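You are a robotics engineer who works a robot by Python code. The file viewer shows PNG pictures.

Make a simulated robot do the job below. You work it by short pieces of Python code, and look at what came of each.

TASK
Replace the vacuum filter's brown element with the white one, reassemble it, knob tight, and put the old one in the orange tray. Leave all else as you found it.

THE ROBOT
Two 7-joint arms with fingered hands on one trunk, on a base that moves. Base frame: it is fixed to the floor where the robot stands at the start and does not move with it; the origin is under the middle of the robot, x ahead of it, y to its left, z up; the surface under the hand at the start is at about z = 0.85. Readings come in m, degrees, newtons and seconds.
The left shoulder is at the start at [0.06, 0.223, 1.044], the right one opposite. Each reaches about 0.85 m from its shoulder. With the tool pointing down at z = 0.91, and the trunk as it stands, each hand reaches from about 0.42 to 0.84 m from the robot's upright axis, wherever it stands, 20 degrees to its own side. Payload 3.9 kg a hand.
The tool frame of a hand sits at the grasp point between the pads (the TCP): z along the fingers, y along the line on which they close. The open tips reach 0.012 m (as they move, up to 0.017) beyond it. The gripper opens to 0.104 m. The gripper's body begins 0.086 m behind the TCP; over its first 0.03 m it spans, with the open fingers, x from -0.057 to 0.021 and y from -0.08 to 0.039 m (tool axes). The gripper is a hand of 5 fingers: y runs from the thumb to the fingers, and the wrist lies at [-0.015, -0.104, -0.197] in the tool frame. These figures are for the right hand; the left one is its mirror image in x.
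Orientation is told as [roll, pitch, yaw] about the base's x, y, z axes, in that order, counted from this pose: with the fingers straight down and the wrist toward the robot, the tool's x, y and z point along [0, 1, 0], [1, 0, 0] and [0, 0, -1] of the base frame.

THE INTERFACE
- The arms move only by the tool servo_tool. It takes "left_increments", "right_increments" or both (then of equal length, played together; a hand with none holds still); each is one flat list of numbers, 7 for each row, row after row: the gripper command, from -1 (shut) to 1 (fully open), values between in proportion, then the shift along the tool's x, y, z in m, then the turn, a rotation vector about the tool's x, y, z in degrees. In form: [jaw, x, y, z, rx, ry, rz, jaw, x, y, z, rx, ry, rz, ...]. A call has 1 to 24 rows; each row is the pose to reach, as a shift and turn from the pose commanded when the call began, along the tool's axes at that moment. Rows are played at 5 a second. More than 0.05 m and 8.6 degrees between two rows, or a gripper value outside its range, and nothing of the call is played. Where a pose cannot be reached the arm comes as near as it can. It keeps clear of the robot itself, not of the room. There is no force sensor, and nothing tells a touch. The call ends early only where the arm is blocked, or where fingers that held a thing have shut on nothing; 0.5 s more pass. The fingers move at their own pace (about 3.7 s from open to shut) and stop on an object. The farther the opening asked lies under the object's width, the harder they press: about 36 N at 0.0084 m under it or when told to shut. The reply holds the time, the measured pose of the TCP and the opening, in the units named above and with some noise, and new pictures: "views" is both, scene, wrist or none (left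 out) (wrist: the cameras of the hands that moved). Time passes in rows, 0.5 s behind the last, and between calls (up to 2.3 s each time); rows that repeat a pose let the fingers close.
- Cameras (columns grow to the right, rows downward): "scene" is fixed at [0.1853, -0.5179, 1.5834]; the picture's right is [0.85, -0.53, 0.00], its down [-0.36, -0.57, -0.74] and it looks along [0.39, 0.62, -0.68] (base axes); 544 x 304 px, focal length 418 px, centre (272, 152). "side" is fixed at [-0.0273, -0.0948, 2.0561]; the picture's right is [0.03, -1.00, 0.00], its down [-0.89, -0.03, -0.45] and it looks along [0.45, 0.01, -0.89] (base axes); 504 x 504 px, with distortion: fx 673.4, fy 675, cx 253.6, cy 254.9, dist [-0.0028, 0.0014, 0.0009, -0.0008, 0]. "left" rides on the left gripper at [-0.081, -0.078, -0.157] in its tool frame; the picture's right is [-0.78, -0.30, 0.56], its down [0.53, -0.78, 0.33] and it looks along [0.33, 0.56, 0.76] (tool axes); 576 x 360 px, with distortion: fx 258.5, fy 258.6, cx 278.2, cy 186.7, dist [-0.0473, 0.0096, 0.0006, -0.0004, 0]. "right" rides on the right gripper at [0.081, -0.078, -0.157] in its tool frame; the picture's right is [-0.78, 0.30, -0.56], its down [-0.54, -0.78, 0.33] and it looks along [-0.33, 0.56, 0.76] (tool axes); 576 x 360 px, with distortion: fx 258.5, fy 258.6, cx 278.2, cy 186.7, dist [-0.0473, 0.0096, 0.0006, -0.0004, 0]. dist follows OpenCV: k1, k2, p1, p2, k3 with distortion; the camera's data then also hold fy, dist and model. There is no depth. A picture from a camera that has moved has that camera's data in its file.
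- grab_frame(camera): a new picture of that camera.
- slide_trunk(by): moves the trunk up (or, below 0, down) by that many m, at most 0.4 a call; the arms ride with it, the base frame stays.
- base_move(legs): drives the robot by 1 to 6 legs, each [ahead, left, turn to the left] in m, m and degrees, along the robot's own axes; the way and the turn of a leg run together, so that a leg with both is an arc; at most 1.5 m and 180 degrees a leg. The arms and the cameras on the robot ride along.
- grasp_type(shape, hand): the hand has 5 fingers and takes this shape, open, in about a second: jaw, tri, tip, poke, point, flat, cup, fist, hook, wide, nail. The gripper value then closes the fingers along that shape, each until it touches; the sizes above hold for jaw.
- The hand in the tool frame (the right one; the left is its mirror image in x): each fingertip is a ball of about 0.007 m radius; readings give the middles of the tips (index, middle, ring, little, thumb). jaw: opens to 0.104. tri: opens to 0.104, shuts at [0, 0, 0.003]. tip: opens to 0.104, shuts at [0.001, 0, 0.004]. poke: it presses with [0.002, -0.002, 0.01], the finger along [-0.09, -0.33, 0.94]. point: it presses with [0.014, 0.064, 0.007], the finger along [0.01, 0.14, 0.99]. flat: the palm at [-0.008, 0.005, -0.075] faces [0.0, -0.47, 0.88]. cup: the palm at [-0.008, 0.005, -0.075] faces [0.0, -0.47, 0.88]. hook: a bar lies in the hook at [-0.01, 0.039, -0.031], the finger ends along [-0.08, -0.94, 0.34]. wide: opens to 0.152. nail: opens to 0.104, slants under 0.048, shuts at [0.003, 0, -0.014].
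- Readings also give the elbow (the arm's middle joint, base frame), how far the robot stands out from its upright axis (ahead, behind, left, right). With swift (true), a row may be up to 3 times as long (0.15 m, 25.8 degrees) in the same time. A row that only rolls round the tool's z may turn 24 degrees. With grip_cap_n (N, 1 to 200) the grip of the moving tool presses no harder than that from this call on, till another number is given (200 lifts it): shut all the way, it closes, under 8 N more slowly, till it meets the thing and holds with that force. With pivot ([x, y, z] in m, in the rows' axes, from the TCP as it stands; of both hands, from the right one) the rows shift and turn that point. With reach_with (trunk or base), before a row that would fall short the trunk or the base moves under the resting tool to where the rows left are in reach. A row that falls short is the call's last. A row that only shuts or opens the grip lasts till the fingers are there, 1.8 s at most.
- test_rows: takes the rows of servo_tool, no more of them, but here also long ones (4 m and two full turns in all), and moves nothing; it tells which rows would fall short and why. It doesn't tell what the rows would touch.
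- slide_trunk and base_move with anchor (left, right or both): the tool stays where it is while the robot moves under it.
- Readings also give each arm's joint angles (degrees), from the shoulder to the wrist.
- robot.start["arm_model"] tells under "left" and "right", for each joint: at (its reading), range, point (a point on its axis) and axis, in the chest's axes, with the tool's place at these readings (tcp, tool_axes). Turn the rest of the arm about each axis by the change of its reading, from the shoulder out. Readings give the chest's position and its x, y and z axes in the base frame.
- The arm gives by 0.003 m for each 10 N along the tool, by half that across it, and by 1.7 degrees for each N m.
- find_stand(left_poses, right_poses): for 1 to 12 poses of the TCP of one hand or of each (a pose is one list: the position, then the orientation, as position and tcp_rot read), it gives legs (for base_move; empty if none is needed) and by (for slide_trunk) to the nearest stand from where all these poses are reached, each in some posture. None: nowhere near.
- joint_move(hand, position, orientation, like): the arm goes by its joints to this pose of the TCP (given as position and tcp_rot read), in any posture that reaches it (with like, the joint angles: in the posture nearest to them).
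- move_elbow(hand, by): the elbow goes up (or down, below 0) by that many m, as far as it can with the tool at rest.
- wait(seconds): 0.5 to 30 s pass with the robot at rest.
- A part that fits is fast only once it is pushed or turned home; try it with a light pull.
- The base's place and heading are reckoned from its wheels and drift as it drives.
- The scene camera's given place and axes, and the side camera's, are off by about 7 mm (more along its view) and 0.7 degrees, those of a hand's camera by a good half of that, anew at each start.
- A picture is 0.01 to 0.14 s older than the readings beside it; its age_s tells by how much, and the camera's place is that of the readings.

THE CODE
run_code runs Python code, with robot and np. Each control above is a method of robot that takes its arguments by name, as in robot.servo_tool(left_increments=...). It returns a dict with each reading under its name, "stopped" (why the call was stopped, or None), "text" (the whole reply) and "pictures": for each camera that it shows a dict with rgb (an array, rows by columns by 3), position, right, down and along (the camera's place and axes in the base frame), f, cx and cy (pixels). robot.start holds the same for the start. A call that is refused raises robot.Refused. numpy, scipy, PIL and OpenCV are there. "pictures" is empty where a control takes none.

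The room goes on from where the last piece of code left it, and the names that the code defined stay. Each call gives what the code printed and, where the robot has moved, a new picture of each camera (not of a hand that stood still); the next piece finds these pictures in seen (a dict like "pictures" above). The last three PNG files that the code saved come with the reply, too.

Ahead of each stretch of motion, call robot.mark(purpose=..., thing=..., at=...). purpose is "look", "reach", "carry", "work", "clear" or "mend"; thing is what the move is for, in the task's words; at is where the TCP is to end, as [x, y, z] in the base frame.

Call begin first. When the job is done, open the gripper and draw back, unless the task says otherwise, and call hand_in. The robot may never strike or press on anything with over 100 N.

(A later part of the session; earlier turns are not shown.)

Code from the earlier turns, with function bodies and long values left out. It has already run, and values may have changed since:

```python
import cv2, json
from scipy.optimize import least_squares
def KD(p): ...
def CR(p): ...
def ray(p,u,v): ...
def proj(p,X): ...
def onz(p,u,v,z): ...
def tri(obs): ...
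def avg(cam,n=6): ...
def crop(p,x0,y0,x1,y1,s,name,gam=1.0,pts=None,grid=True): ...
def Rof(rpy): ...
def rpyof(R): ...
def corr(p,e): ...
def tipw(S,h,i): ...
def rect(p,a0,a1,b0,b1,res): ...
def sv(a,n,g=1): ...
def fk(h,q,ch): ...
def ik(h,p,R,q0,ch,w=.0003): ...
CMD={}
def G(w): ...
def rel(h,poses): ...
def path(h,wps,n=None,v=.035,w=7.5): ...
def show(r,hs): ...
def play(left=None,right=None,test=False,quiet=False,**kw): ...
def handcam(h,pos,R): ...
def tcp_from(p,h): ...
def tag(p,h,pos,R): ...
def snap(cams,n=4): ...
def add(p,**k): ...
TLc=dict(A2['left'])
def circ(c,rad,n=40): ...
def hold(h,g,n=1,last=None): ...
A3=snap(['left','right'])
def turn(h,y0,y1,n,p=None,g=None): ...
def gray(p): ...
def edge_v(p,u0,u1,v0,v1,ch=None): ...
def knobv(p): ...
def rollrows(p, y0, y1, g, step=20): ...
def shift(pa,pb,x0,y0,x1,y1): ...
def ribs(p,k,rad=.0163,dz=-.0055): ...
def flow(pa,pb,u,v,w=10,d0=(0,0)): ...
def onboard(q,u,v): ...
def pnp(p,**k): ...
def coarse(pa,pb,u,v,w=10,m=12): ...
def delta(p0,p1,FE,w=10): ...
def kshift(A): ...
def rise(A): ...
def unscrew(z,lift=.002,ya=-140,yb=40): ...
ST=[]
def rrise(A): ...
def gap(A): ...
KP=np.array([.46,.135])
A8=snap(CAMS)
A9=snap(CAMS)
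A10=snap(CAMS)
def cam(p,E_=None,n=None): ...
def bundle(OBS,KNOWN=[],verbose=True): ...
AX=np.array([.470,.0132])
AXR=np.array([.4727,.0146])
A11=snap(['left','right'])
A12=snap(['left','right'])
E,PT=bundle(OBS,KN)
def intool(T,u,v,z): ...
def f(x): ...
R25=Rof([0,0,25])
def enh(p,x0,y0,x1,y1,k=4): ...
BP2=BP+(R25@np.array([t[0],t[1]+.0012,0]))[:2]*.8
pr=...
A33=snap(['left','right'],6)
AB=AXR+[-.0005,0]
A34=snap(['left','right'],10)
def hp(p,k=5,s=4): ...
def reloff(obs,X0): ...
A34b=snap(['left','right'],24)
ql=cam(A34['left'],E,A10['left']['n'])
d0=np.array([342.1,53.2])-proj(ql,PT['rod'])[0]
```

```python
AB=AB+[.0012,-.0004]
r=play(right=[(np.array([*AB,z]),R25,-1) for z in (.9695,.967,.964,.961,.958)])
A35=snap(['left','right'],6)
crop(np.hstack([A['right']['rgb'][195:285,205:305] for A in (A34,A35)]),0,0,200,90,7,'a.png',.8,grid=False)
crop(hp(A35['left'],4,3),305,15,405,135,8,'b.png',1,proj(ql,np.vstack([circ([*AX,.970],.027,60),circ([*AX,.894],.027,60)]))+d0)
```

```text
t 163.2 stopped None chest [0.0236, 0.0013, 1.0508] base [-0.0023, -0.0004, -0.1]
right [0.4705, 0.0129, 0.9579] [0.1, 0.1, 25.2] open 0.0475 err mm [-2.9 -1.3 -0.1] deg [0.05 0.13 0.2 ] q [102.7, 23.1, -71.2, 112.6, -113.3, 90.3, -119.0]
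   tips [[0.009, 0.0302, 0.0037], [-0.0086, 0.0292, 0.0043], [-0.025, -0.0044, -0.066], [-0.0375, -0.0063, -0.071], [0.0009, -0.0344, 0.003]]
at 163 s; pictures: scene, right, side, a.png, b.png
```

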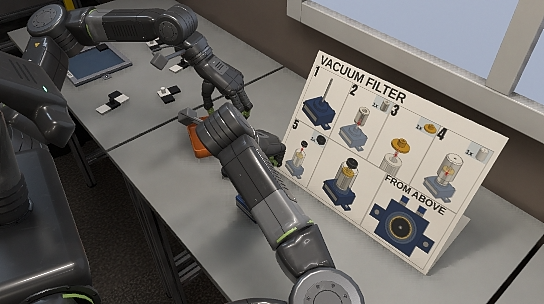

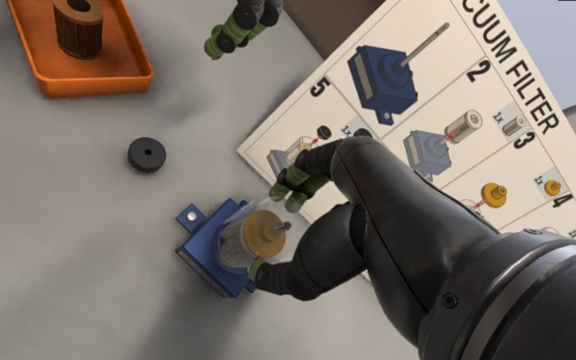

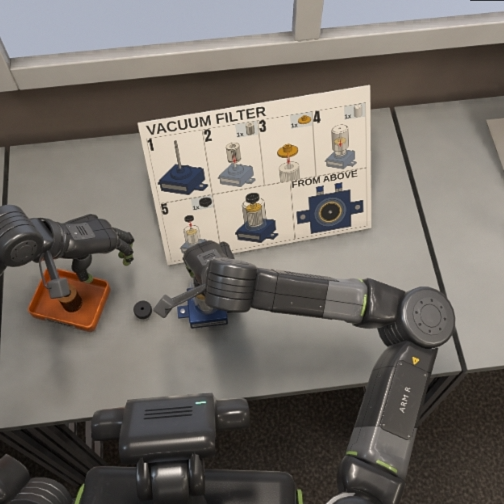

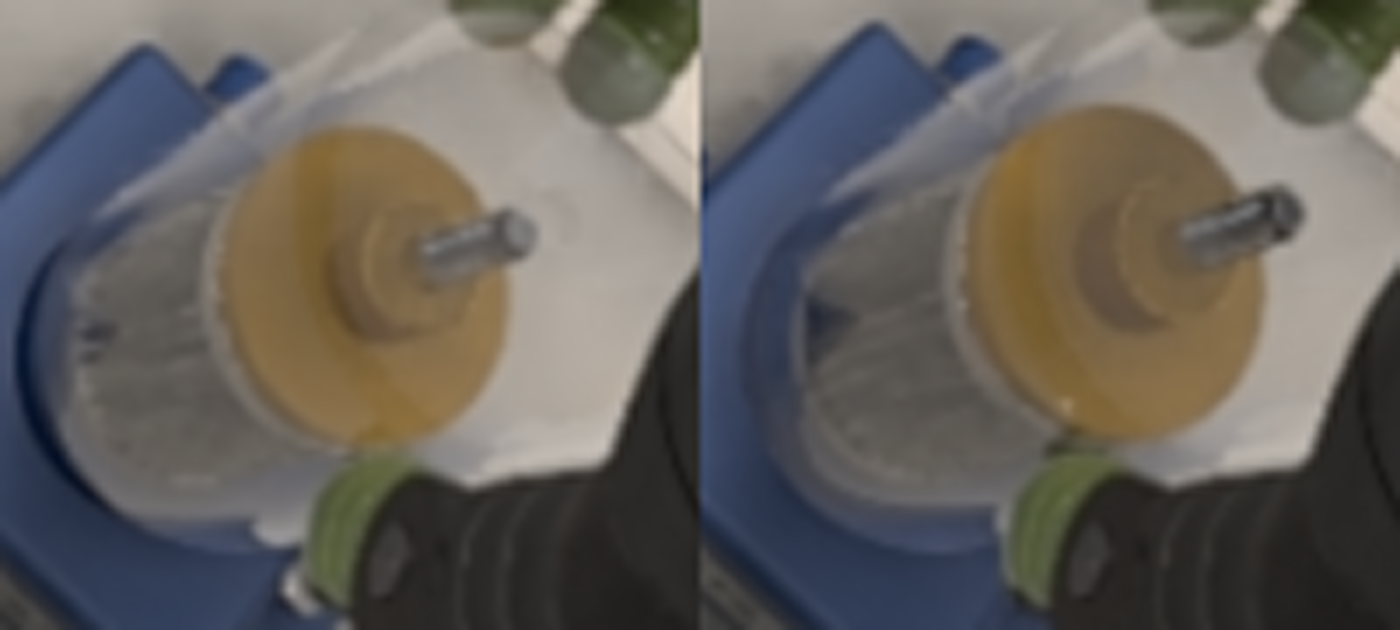

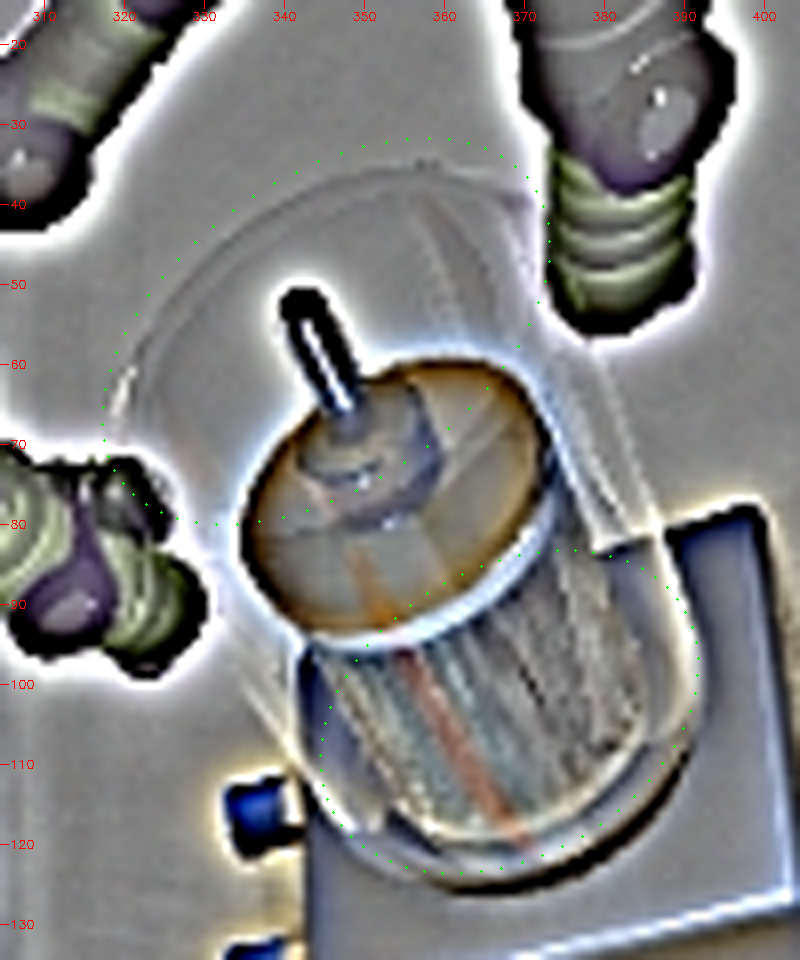

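```python
AB=AB+[-.0006,0]
r=play(right=[(np.array([*AB,z]),R25,-1) for z in (.956,.953,.950,.946,.9432)])
A36=snap(['left','right'],6)
crop(np.hstack([A['right']['rgb'][195:285,205:305] for A in (A11,A36)]),0,0,200,90,7,'a.png',.8,grid=False)
crop(np.hstack([hp(A['left'],3,3)[25:140,315:405] for A in (A11,A36)]),0,0,180,115,8,'b.png',1,grid=False)
```

```text
t 164.5 stopped None chest [0.0238, 0.0018, 1.0496] base [-0.0023, -0.0004, -0.1]
right [0.4711, 0.0141, 0.9451] [0.1, -0.1, 25.2] open 0.0471 err mm [-1.7 -0.1  1.9] deg [ 0.13 -0.05  0.2 ] q [101.4, 23.5, -72.1, 113.5, -114.9, 89.3, -118.5]
   tips [[0.009, 0.0302, 0.0037], [-0.0086, 0.0292, 0.0043], [-0.025, -0.0044, -0.066], [-0.0375, -0.0063, -0.071], [0.0, -0.0338, 0.0029]]
at 164 s; pictures: scene, right, side, a.png, b.png
```

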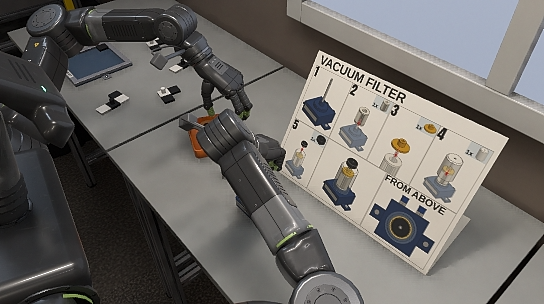

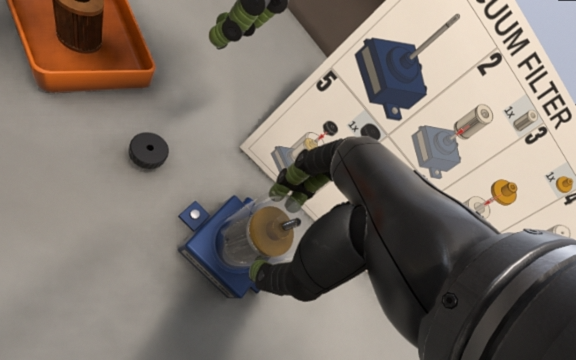

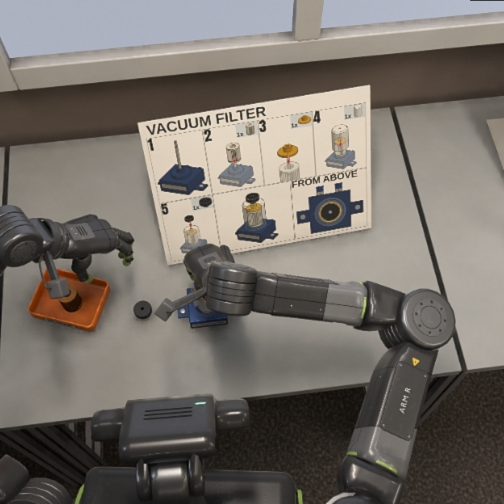

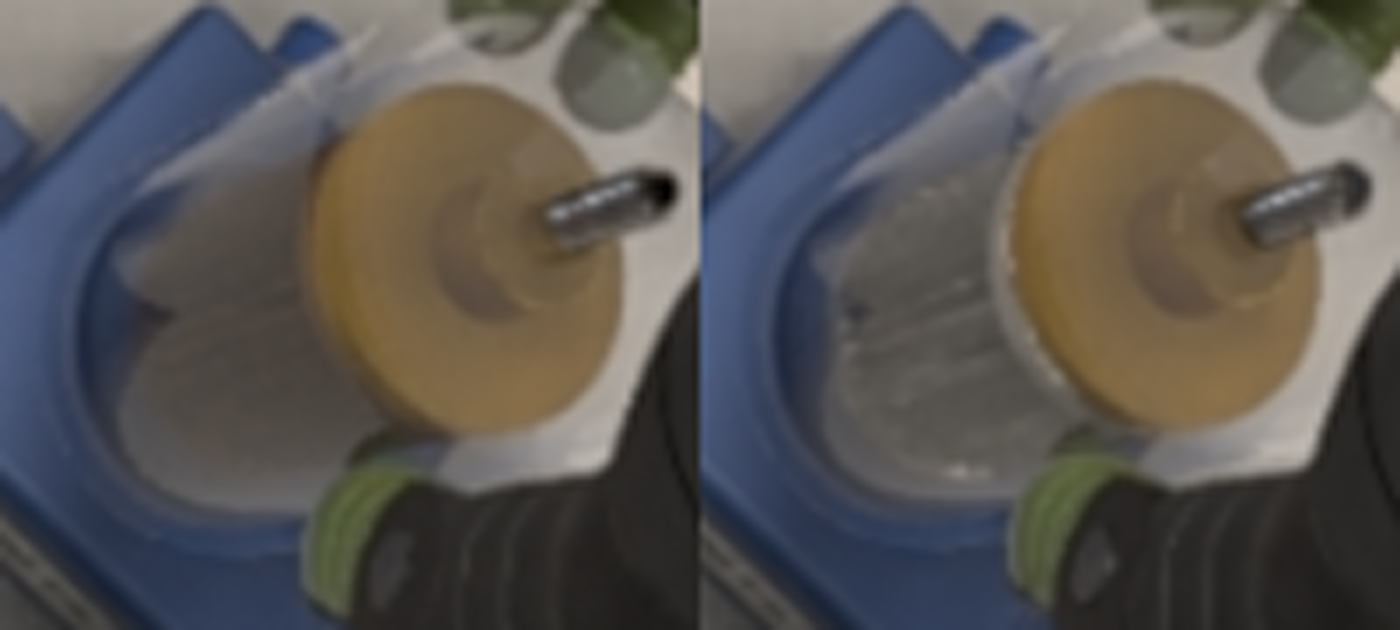

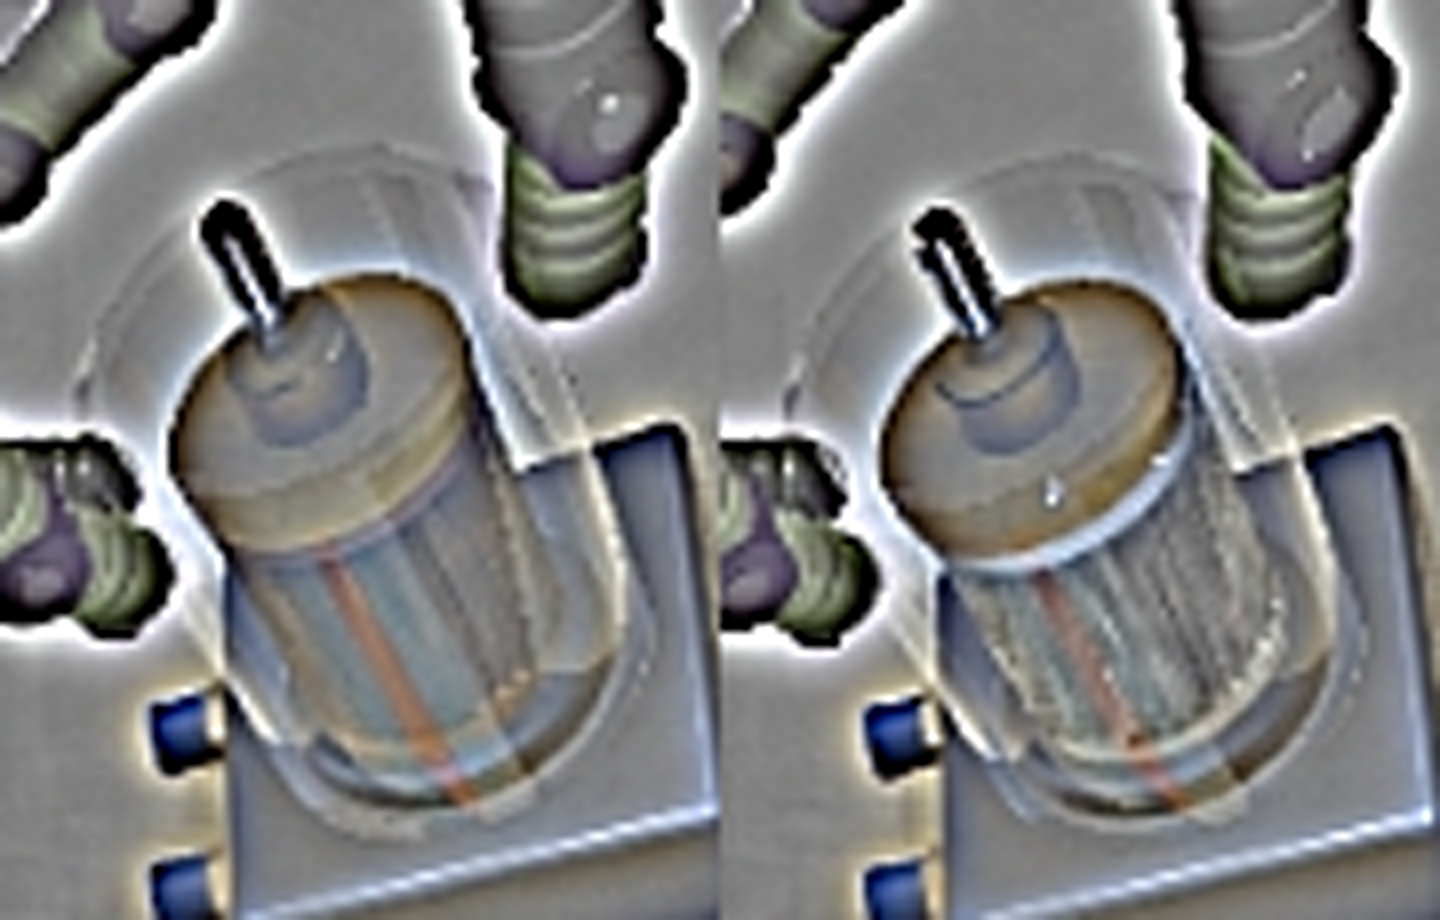

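```python
robot.mark(purpose='clear',thing='clear bowl',at=[*map(float,AB),.998])
r=play(right=hold('right',G(.072))+[(np.array([*AB,z]),R25,G(.072)) for z in (.952,.973,.998)],quiet=True)
robot.mark(purpose='reach',thing='knob',at=[*map(float,KP),.869])
pr=path('right',[([.485,-.04,1.025],27,G(.072)),([.53,-.185,1.055],36,G(.072))],n=10)
pl=hold('left',G(.056),2)+path('left',[([.465,.143,.93],-51,G(.056)),([*KP,.893],-50,G(.056))],n=8)
r=play(pl,pr)
```

```text
t 169.9 stopped None chest [0.0228, 0.0002, 1.0503] base [-0.0023, -0.0004, -0.1]
left [0.4594, 0.1343, 0.8948] [-0.2, 0.0, -50.2] open 0.0562 err mm [-0.6 -0.7  1.8] deg [-0.13  0.15 -0.2 ] q [124.5, 55.6, -109.3, 120.8, 92.7, -48.2, 16.1]
   tips [[-0.0085, 0.0345, 0.0041], [0.0093, 0.0345, 0.0037], [0.0255, -0.0073, -0.0562], [0.0371, -0.0081, -0.0626], [-0.0005, -0.036, 0.0031]]
right [0.5287, -0.186, 1.0559] [0.1, 0.2, 36.1] open 0.0719 err mm [-1.3 -1.   0.9] deg [-0.04  0.22  0.1 ] q [105.1, 46.4, -56.7, 97.8, -91.7, 90.6, -164.1]
   tips [[0.0089, 0.0425, 0.0043], [-0.0091, 0.0437, 0.0041], [-0.0249, -0.007, -0.0552], [-0.0352, -0.0069, -0.0616], [0.0, -0.0437, 0.0025]]
at 170 s; pictures: scene, right, left, side
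```

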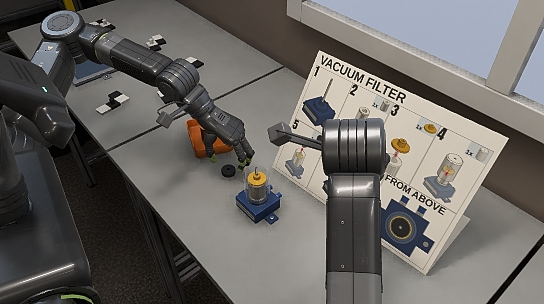

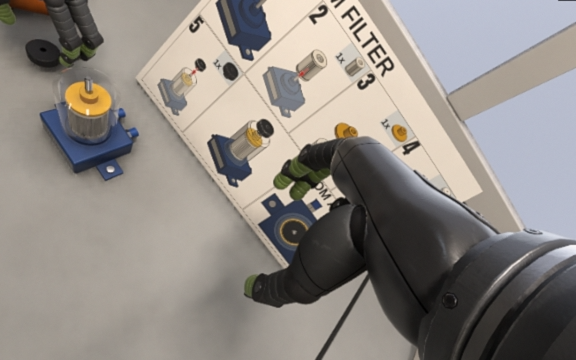

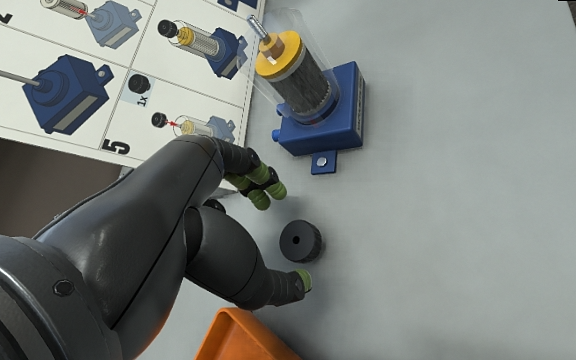

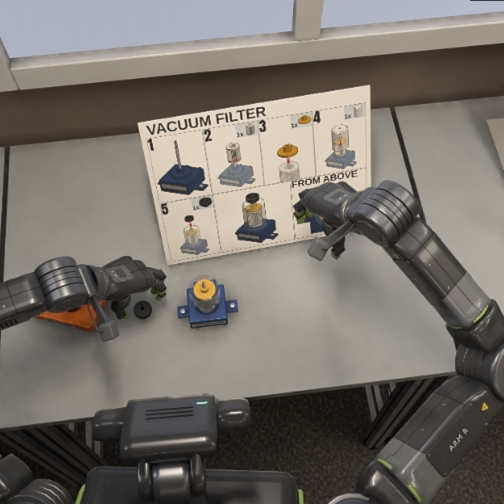

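```python
A37=snap(['left','right'],6)
crop(A37['left'],260,200,340,280,11,'a.png',.7,proj(cam(A37['left']),np.vstack([circ([*KP,.872],.0162),[[*KP,.872]]])))
crop(np.hstack([A['right']['rgb'][55:160,45:130] for A in (A9,A37)]),0,0,170,105,8,'b.png',.8,grid=False)
crop(A37['left'],225,0,385,190,5,'c.png',.7)
```

```text
at 170 s; pictures: a.png, b.png, c.png
```

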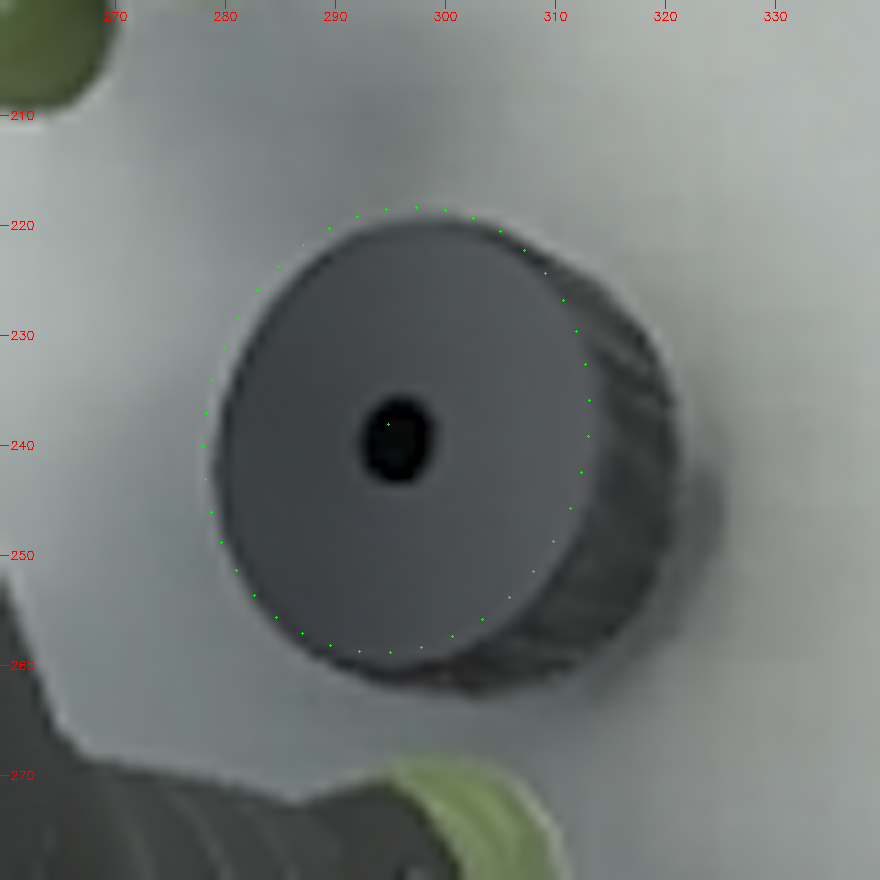

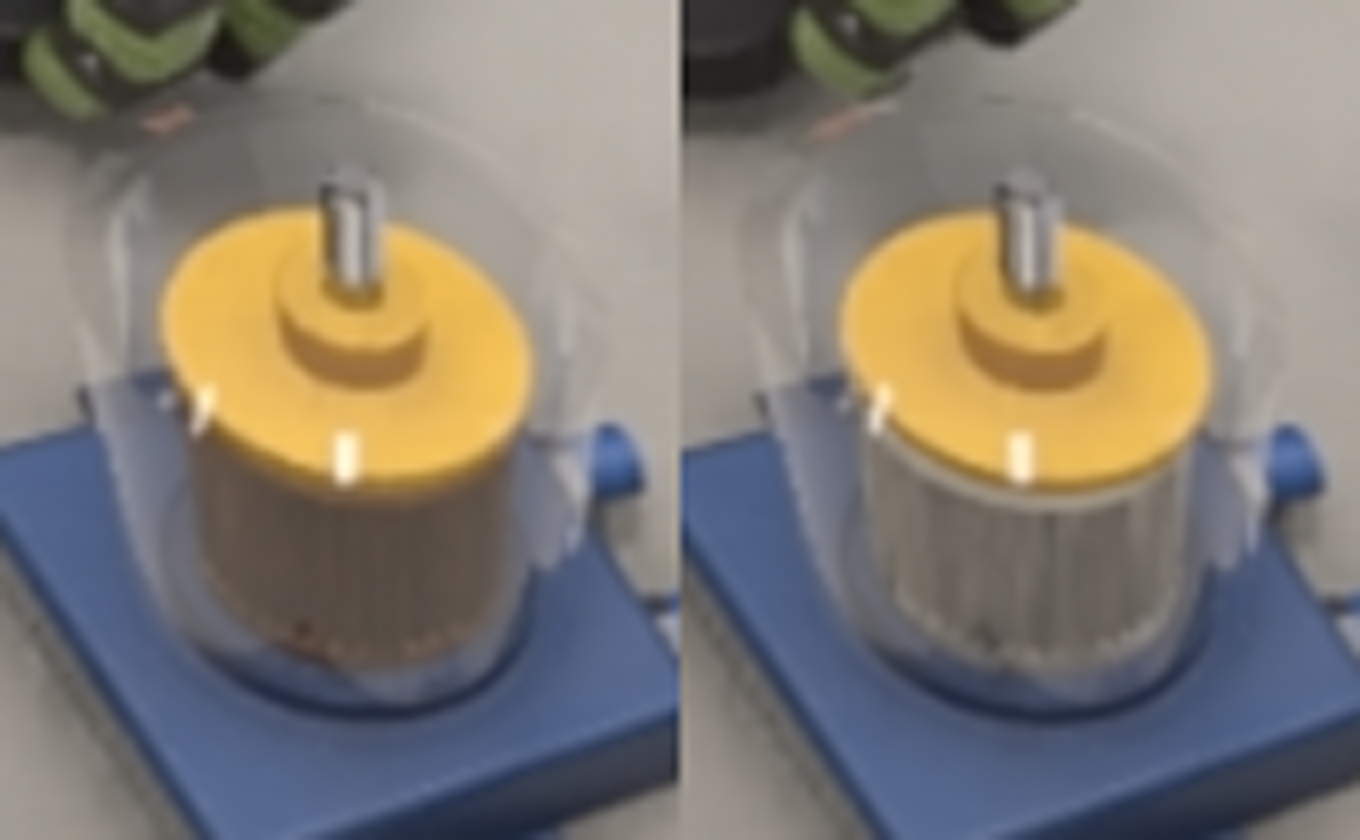

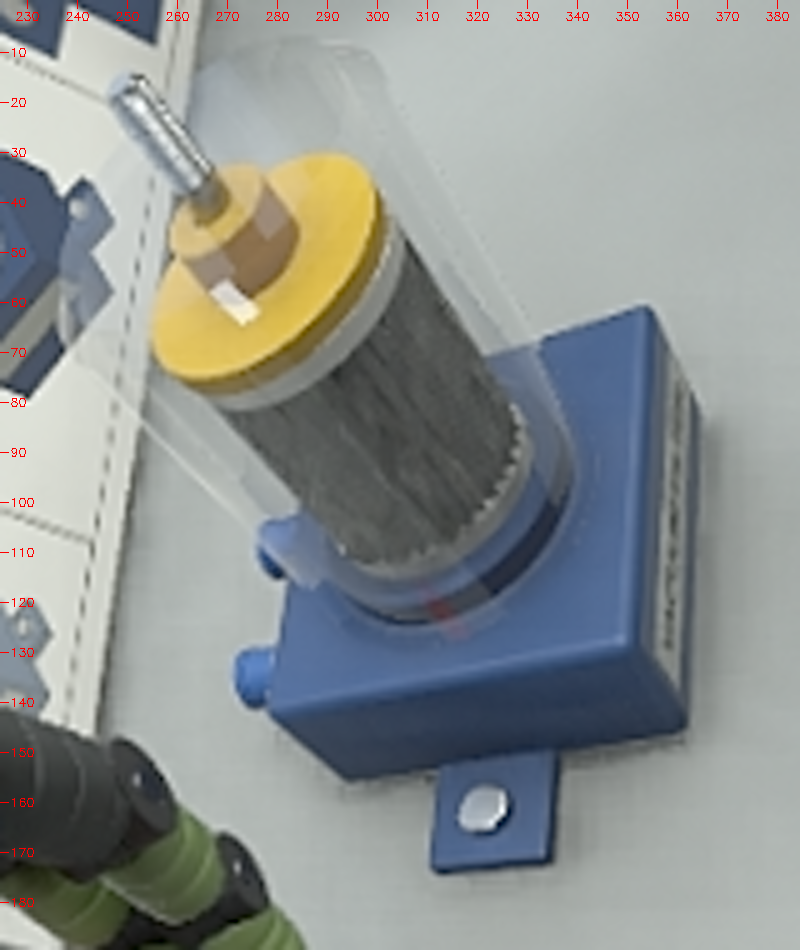

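```python
t=intool(TLc,295.7,239.5,.0215); print(t,intool(TLc,295.3,238.1,.020),intool(TLc,279.1,233,-.001))
KP2=KP+(CMD['left']['R']@np.array([t[0],t[1],0]))[:2]
pl=path('left',[([*KP2,.8703],-50,G(.046))],n=4); pl+=hold('left',-1,2,pl[-1])
r=play(pl,grip_cap_n=14)
A38=snap(['left','right'],6)
crop(np.hstack([A['left']['rgb'][190:280,245:325] for A in (A3,A8,A38)]),0,0,240,90,6,'a.png',.55,grid=False)
```

```text
[-5.11532547e-05 -1.20332058e-03  2.15000000e-02] [-0.00082094 -0.00065282  0.02      ] [ 6.30909269e-04  4.85724358e-05 -1.00000000e-03]
t 172.8 stopped None chest [0.0229, 0.0002, 1.0503] base [-0.0023, -0.0004, -0.1]
left [0.4587, 0.1356, 0.8731] [-0.3, 0.0, -50.2] open 0.0264 err mm [-0.5 -0.3  2.8] deg [-0.19  0.23 -0.2 ] q [123.2, 55.7, -112.1, 121.5, 89.4, -45.2, 17.2]
   tips [[-0.009, 0.0205, 0.0031], [0.0082, 0.0193, 0.0045], [0.0243, -0.0075, -0.0621], [0.0355, -0.0084, -0.0664], [-0.0002, -0.0208, 0.0031]]
at 173 s; pictures: scene, left, side, a.png
```

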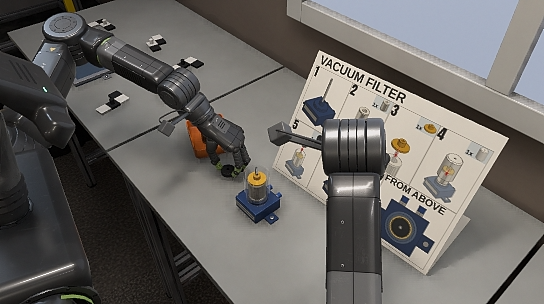

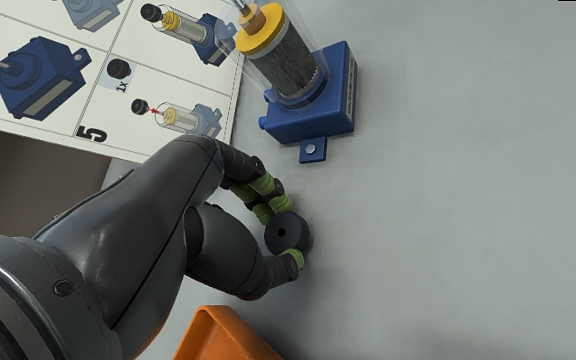

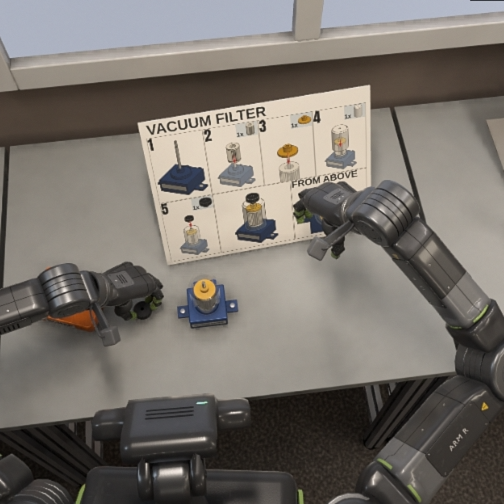

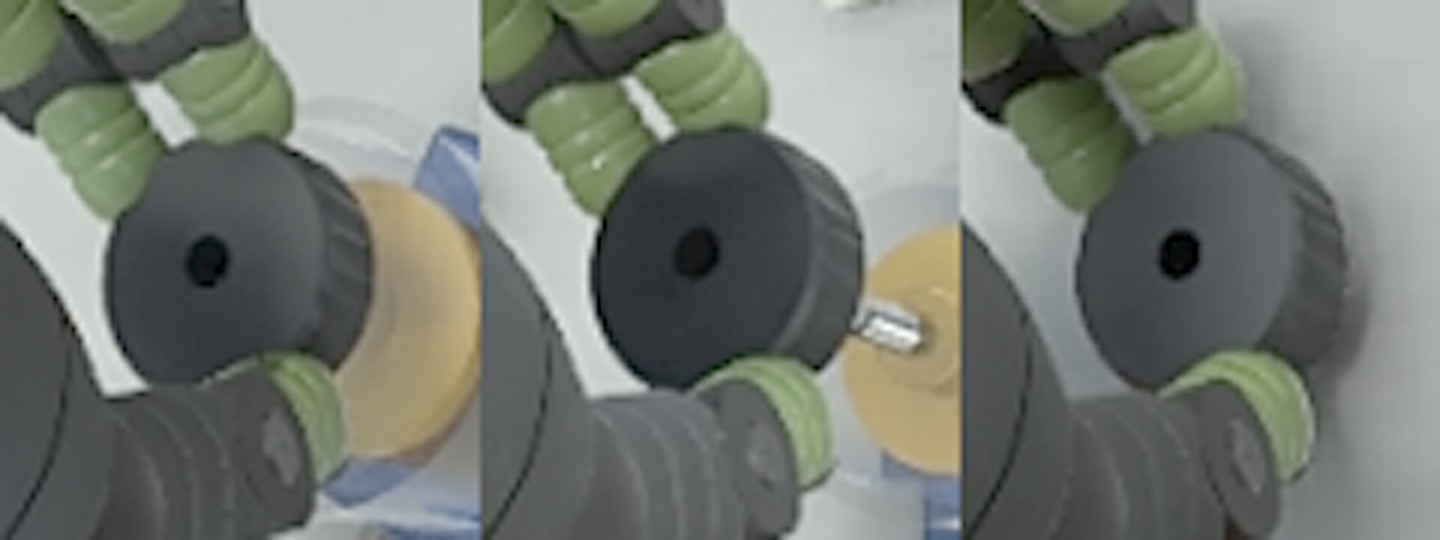

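```python
robot.mark(purpose='carry',thing='knob',at=[*map(float,AX),.982])
tk=intool(TLc,281.1,231.8,0.0); print(tk)
AK=AX-(Rof([0,0,-45])@np.array([tk[0],tk[1],0]))[:2]
pl=path('left',[([*KP2,.92],-50,-1),([.465,.095,1.0],-48,-1),([AK[0],AK[1]+.012,1.016],-45,-1),([*AK,1.007],-45,-1),([*AK,1.002],-45,-1)],n=15)
r=play(pl)
```

```text
[-7.47501026e-04  5.38778256e-04 -2.77555756e-17]
t 176.2 stopped None chest [0.0239, -0.0014, 1.0501] base [-0.0023, -0.0004, -0.1]
left [0.4695, 0.0145, 1.0034] [-0.3, -0.2, -44.8] open 0.0264 err mm [-0.6  0.4  1.4] deg [-0.35  0.07  0.2 ] q [135.6, 32.5, -103.0, 109.2, 100.2, -55.0, 34.6]
   tips [[-0.0077, 0.0205, 0.0045], [0.0082, 0.0193, 0.0045], [0.0247, -0.0045, -0.0649], [0.0362, -0.0069, -0.07], [-0.0003, -0.0221, 0.0037]]
at 176 s; pictures: scene, left, side
```

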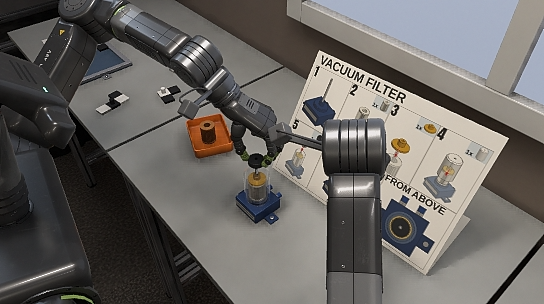

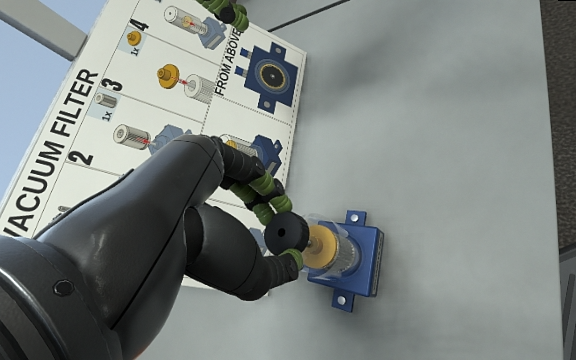

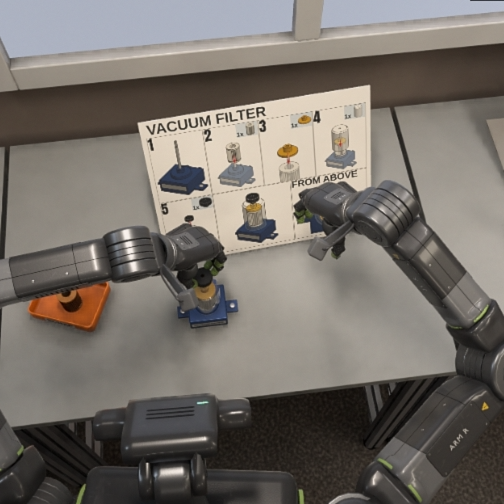

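```python
A39=snap(['left','right'],6)
crop(A39['left'],250,195,400,320,7,'a.png',.6)
crop(A39['right'],35,25,145,185,6,'b.png',.6)
```

```text
at 176 s; pictures: a.png, b.png
```

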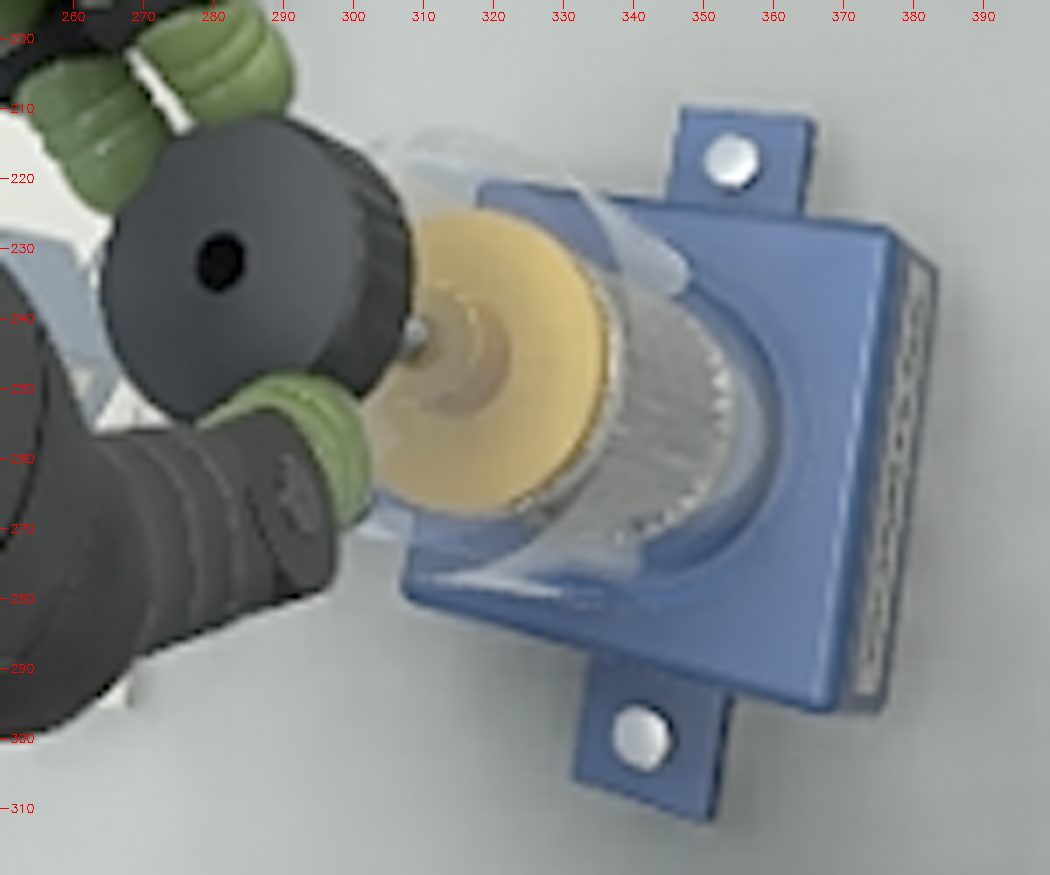

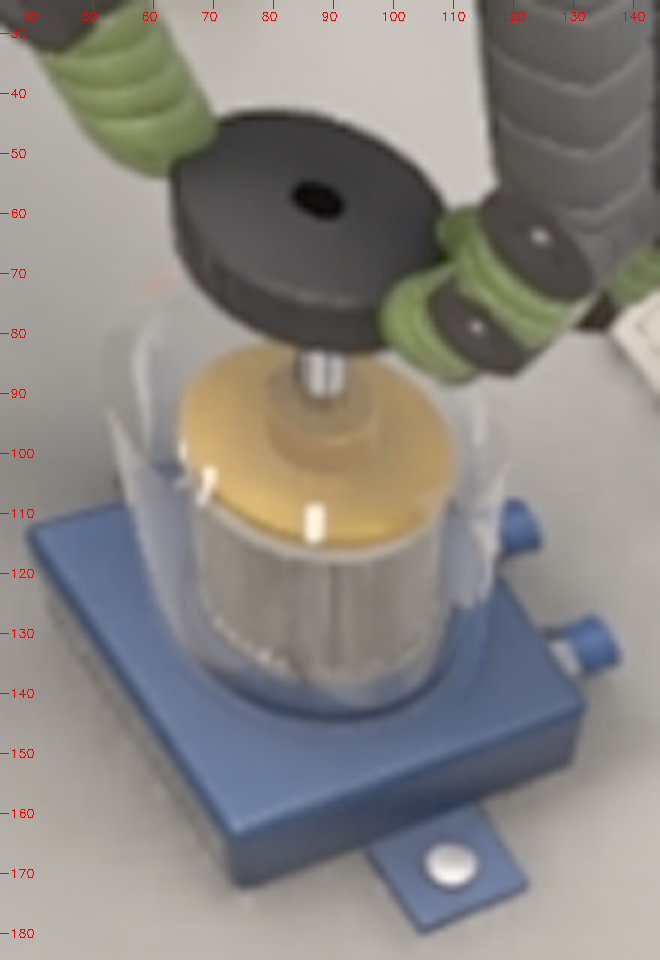

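```python
nl=pnp(A39['left'],boltR=(354.1,217.4),boltL=(341.3,299.8),bNR=(377,226.7),bNL=(367.8,296.3),bFL=(306.7,280.2),bFR=(318,220.4),tLF=(331.1,305.8),tLN=(351.5,312.2),tRN=(366,211.3),tRF=(346.6,209.5))
nr=pnp(A39['right'],boltR=(109.5,168.3),bNL=(38.8,112.3),bNR=(72.7,163.4),bFR=(131.8,142),tRN=(104.7,180),tRF=(122.4,172))
ql=cam(A39['left'],E,nl); qr=cam(A39['right'],E,nr)
X,e=tri([(ql,281.0,231.9),(qr,87.4,57.8)]); print(X,e,PT['knob'],PT['rod'])
print(proj(ql,[*AX,.953]),proj(qr,[*AX,.958]))
mod=np.vstack([circ(X,.0162),circ(X-[0,0,.011],.0162),circ([*AX,.943],.0195),[[*AX,.953]]])
crop(A39['left'],255,200,345,280,11,'a.png',.55,proj(ql,mod))
crop(A39['right'],50,35,125,120,11,'b.png',.55,proj(qr,mod))
```

```text
pnp [ 0.28 -1.26 -1.73] [-0.   -0.19 -0.05] 1.49
pnp [-0.14 -0.45  0.06] [ 0.07  0.02 -0.04] 1.28
[0.46973234 0.01214476 1.00151999] [0.0003, 0.0003] [0.47008021 0.01294535 0.979807  ] [0.4702196  0.01345189 0.97345162]
[[310.27501305 244.08054394]] [[87.43769623 88.41878117]]
at 176 s; pictures: a.png, b.png
```

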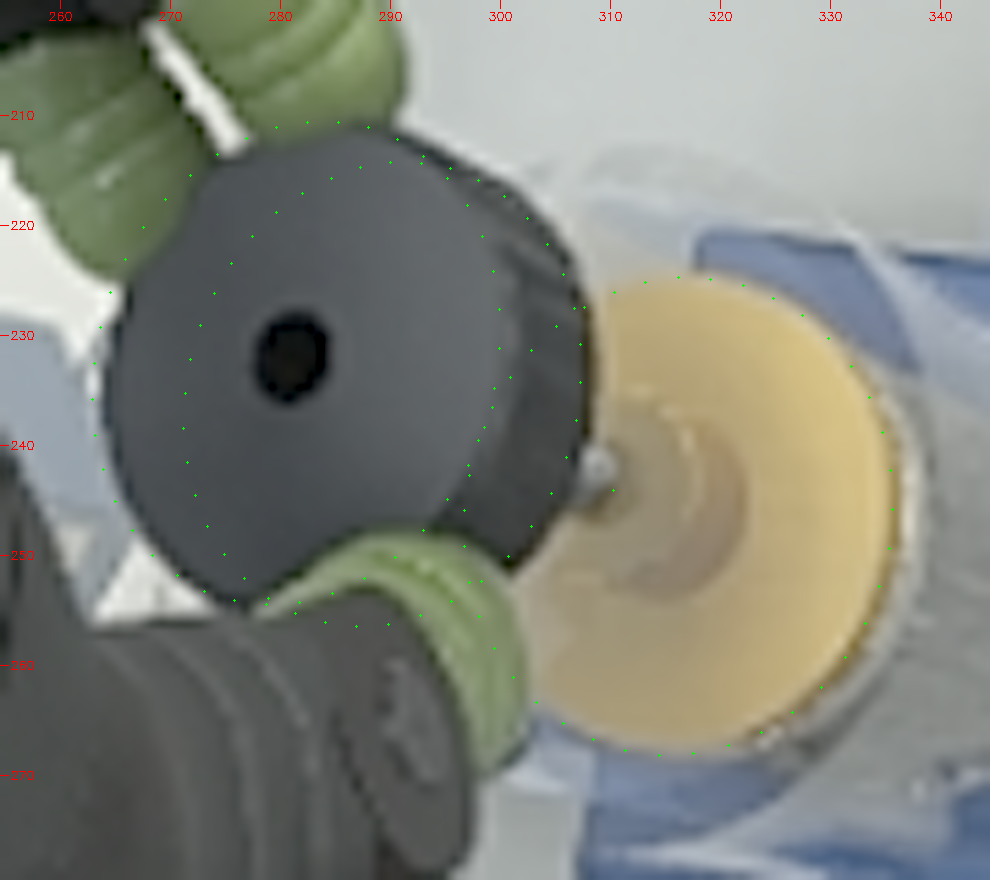

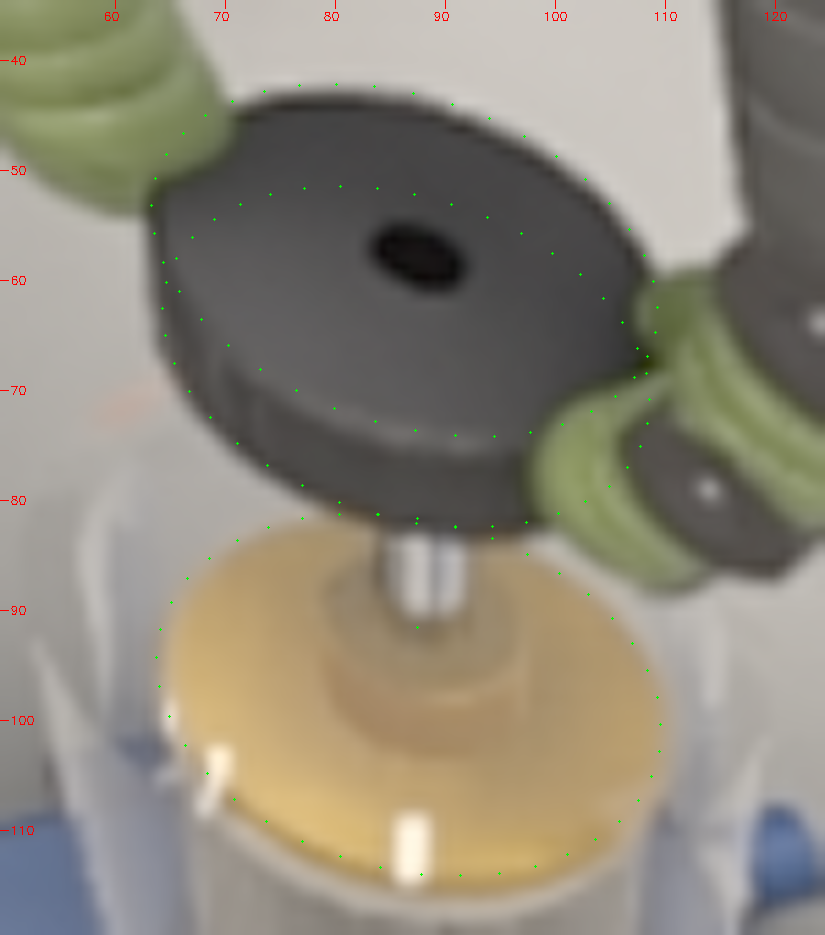

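```python
AK=AK+[.0006,.0003]
r=play([(np.array([*AK,z]),Rof([0,0,-45]),-1) for z in (1.0,.9975,.995,.992,.989,.986,.9835)])
A40=snap(['left','right'],6)
crop(np.hstack([A['left']['rgb'][195:285,250:345] for A in (A39,A40)]),0,0,190,90,8,'a.png',.55,grid=False)
crop(np.hstack([A['right']['rgb'][45:125,55:125] for A in (ST[-2],A40)]),0,0,140,80,10,'b.png',.55,grid=False)
```

```text
t 178.0 stopped None chest [0.024, -0.0015, 1.0496] base [-0.0023, -0.0004, -0.1]
left [0.4707, 0.0137, 0.9865] [-0.3, -0.2, -44.8] open 0.0263 err mm [-0.  -0.7  3. ] deg [-0.35  0.07  0.2 ] q [135.2, 32.6, -105.2, 110.8, 98.0, -52.6, 36.1]
   tips [[-0.0077, 0.0205, 0.0045], [0.0082, 0.0193, 0.0045], [0.0247, -0.0045, -0.0649], [0.0362, -0.0069, -0.07], [-0.0013, -0.0223, 0.0023]]
at 178 s; pictures: scene, left, side, a.png, b.png
```

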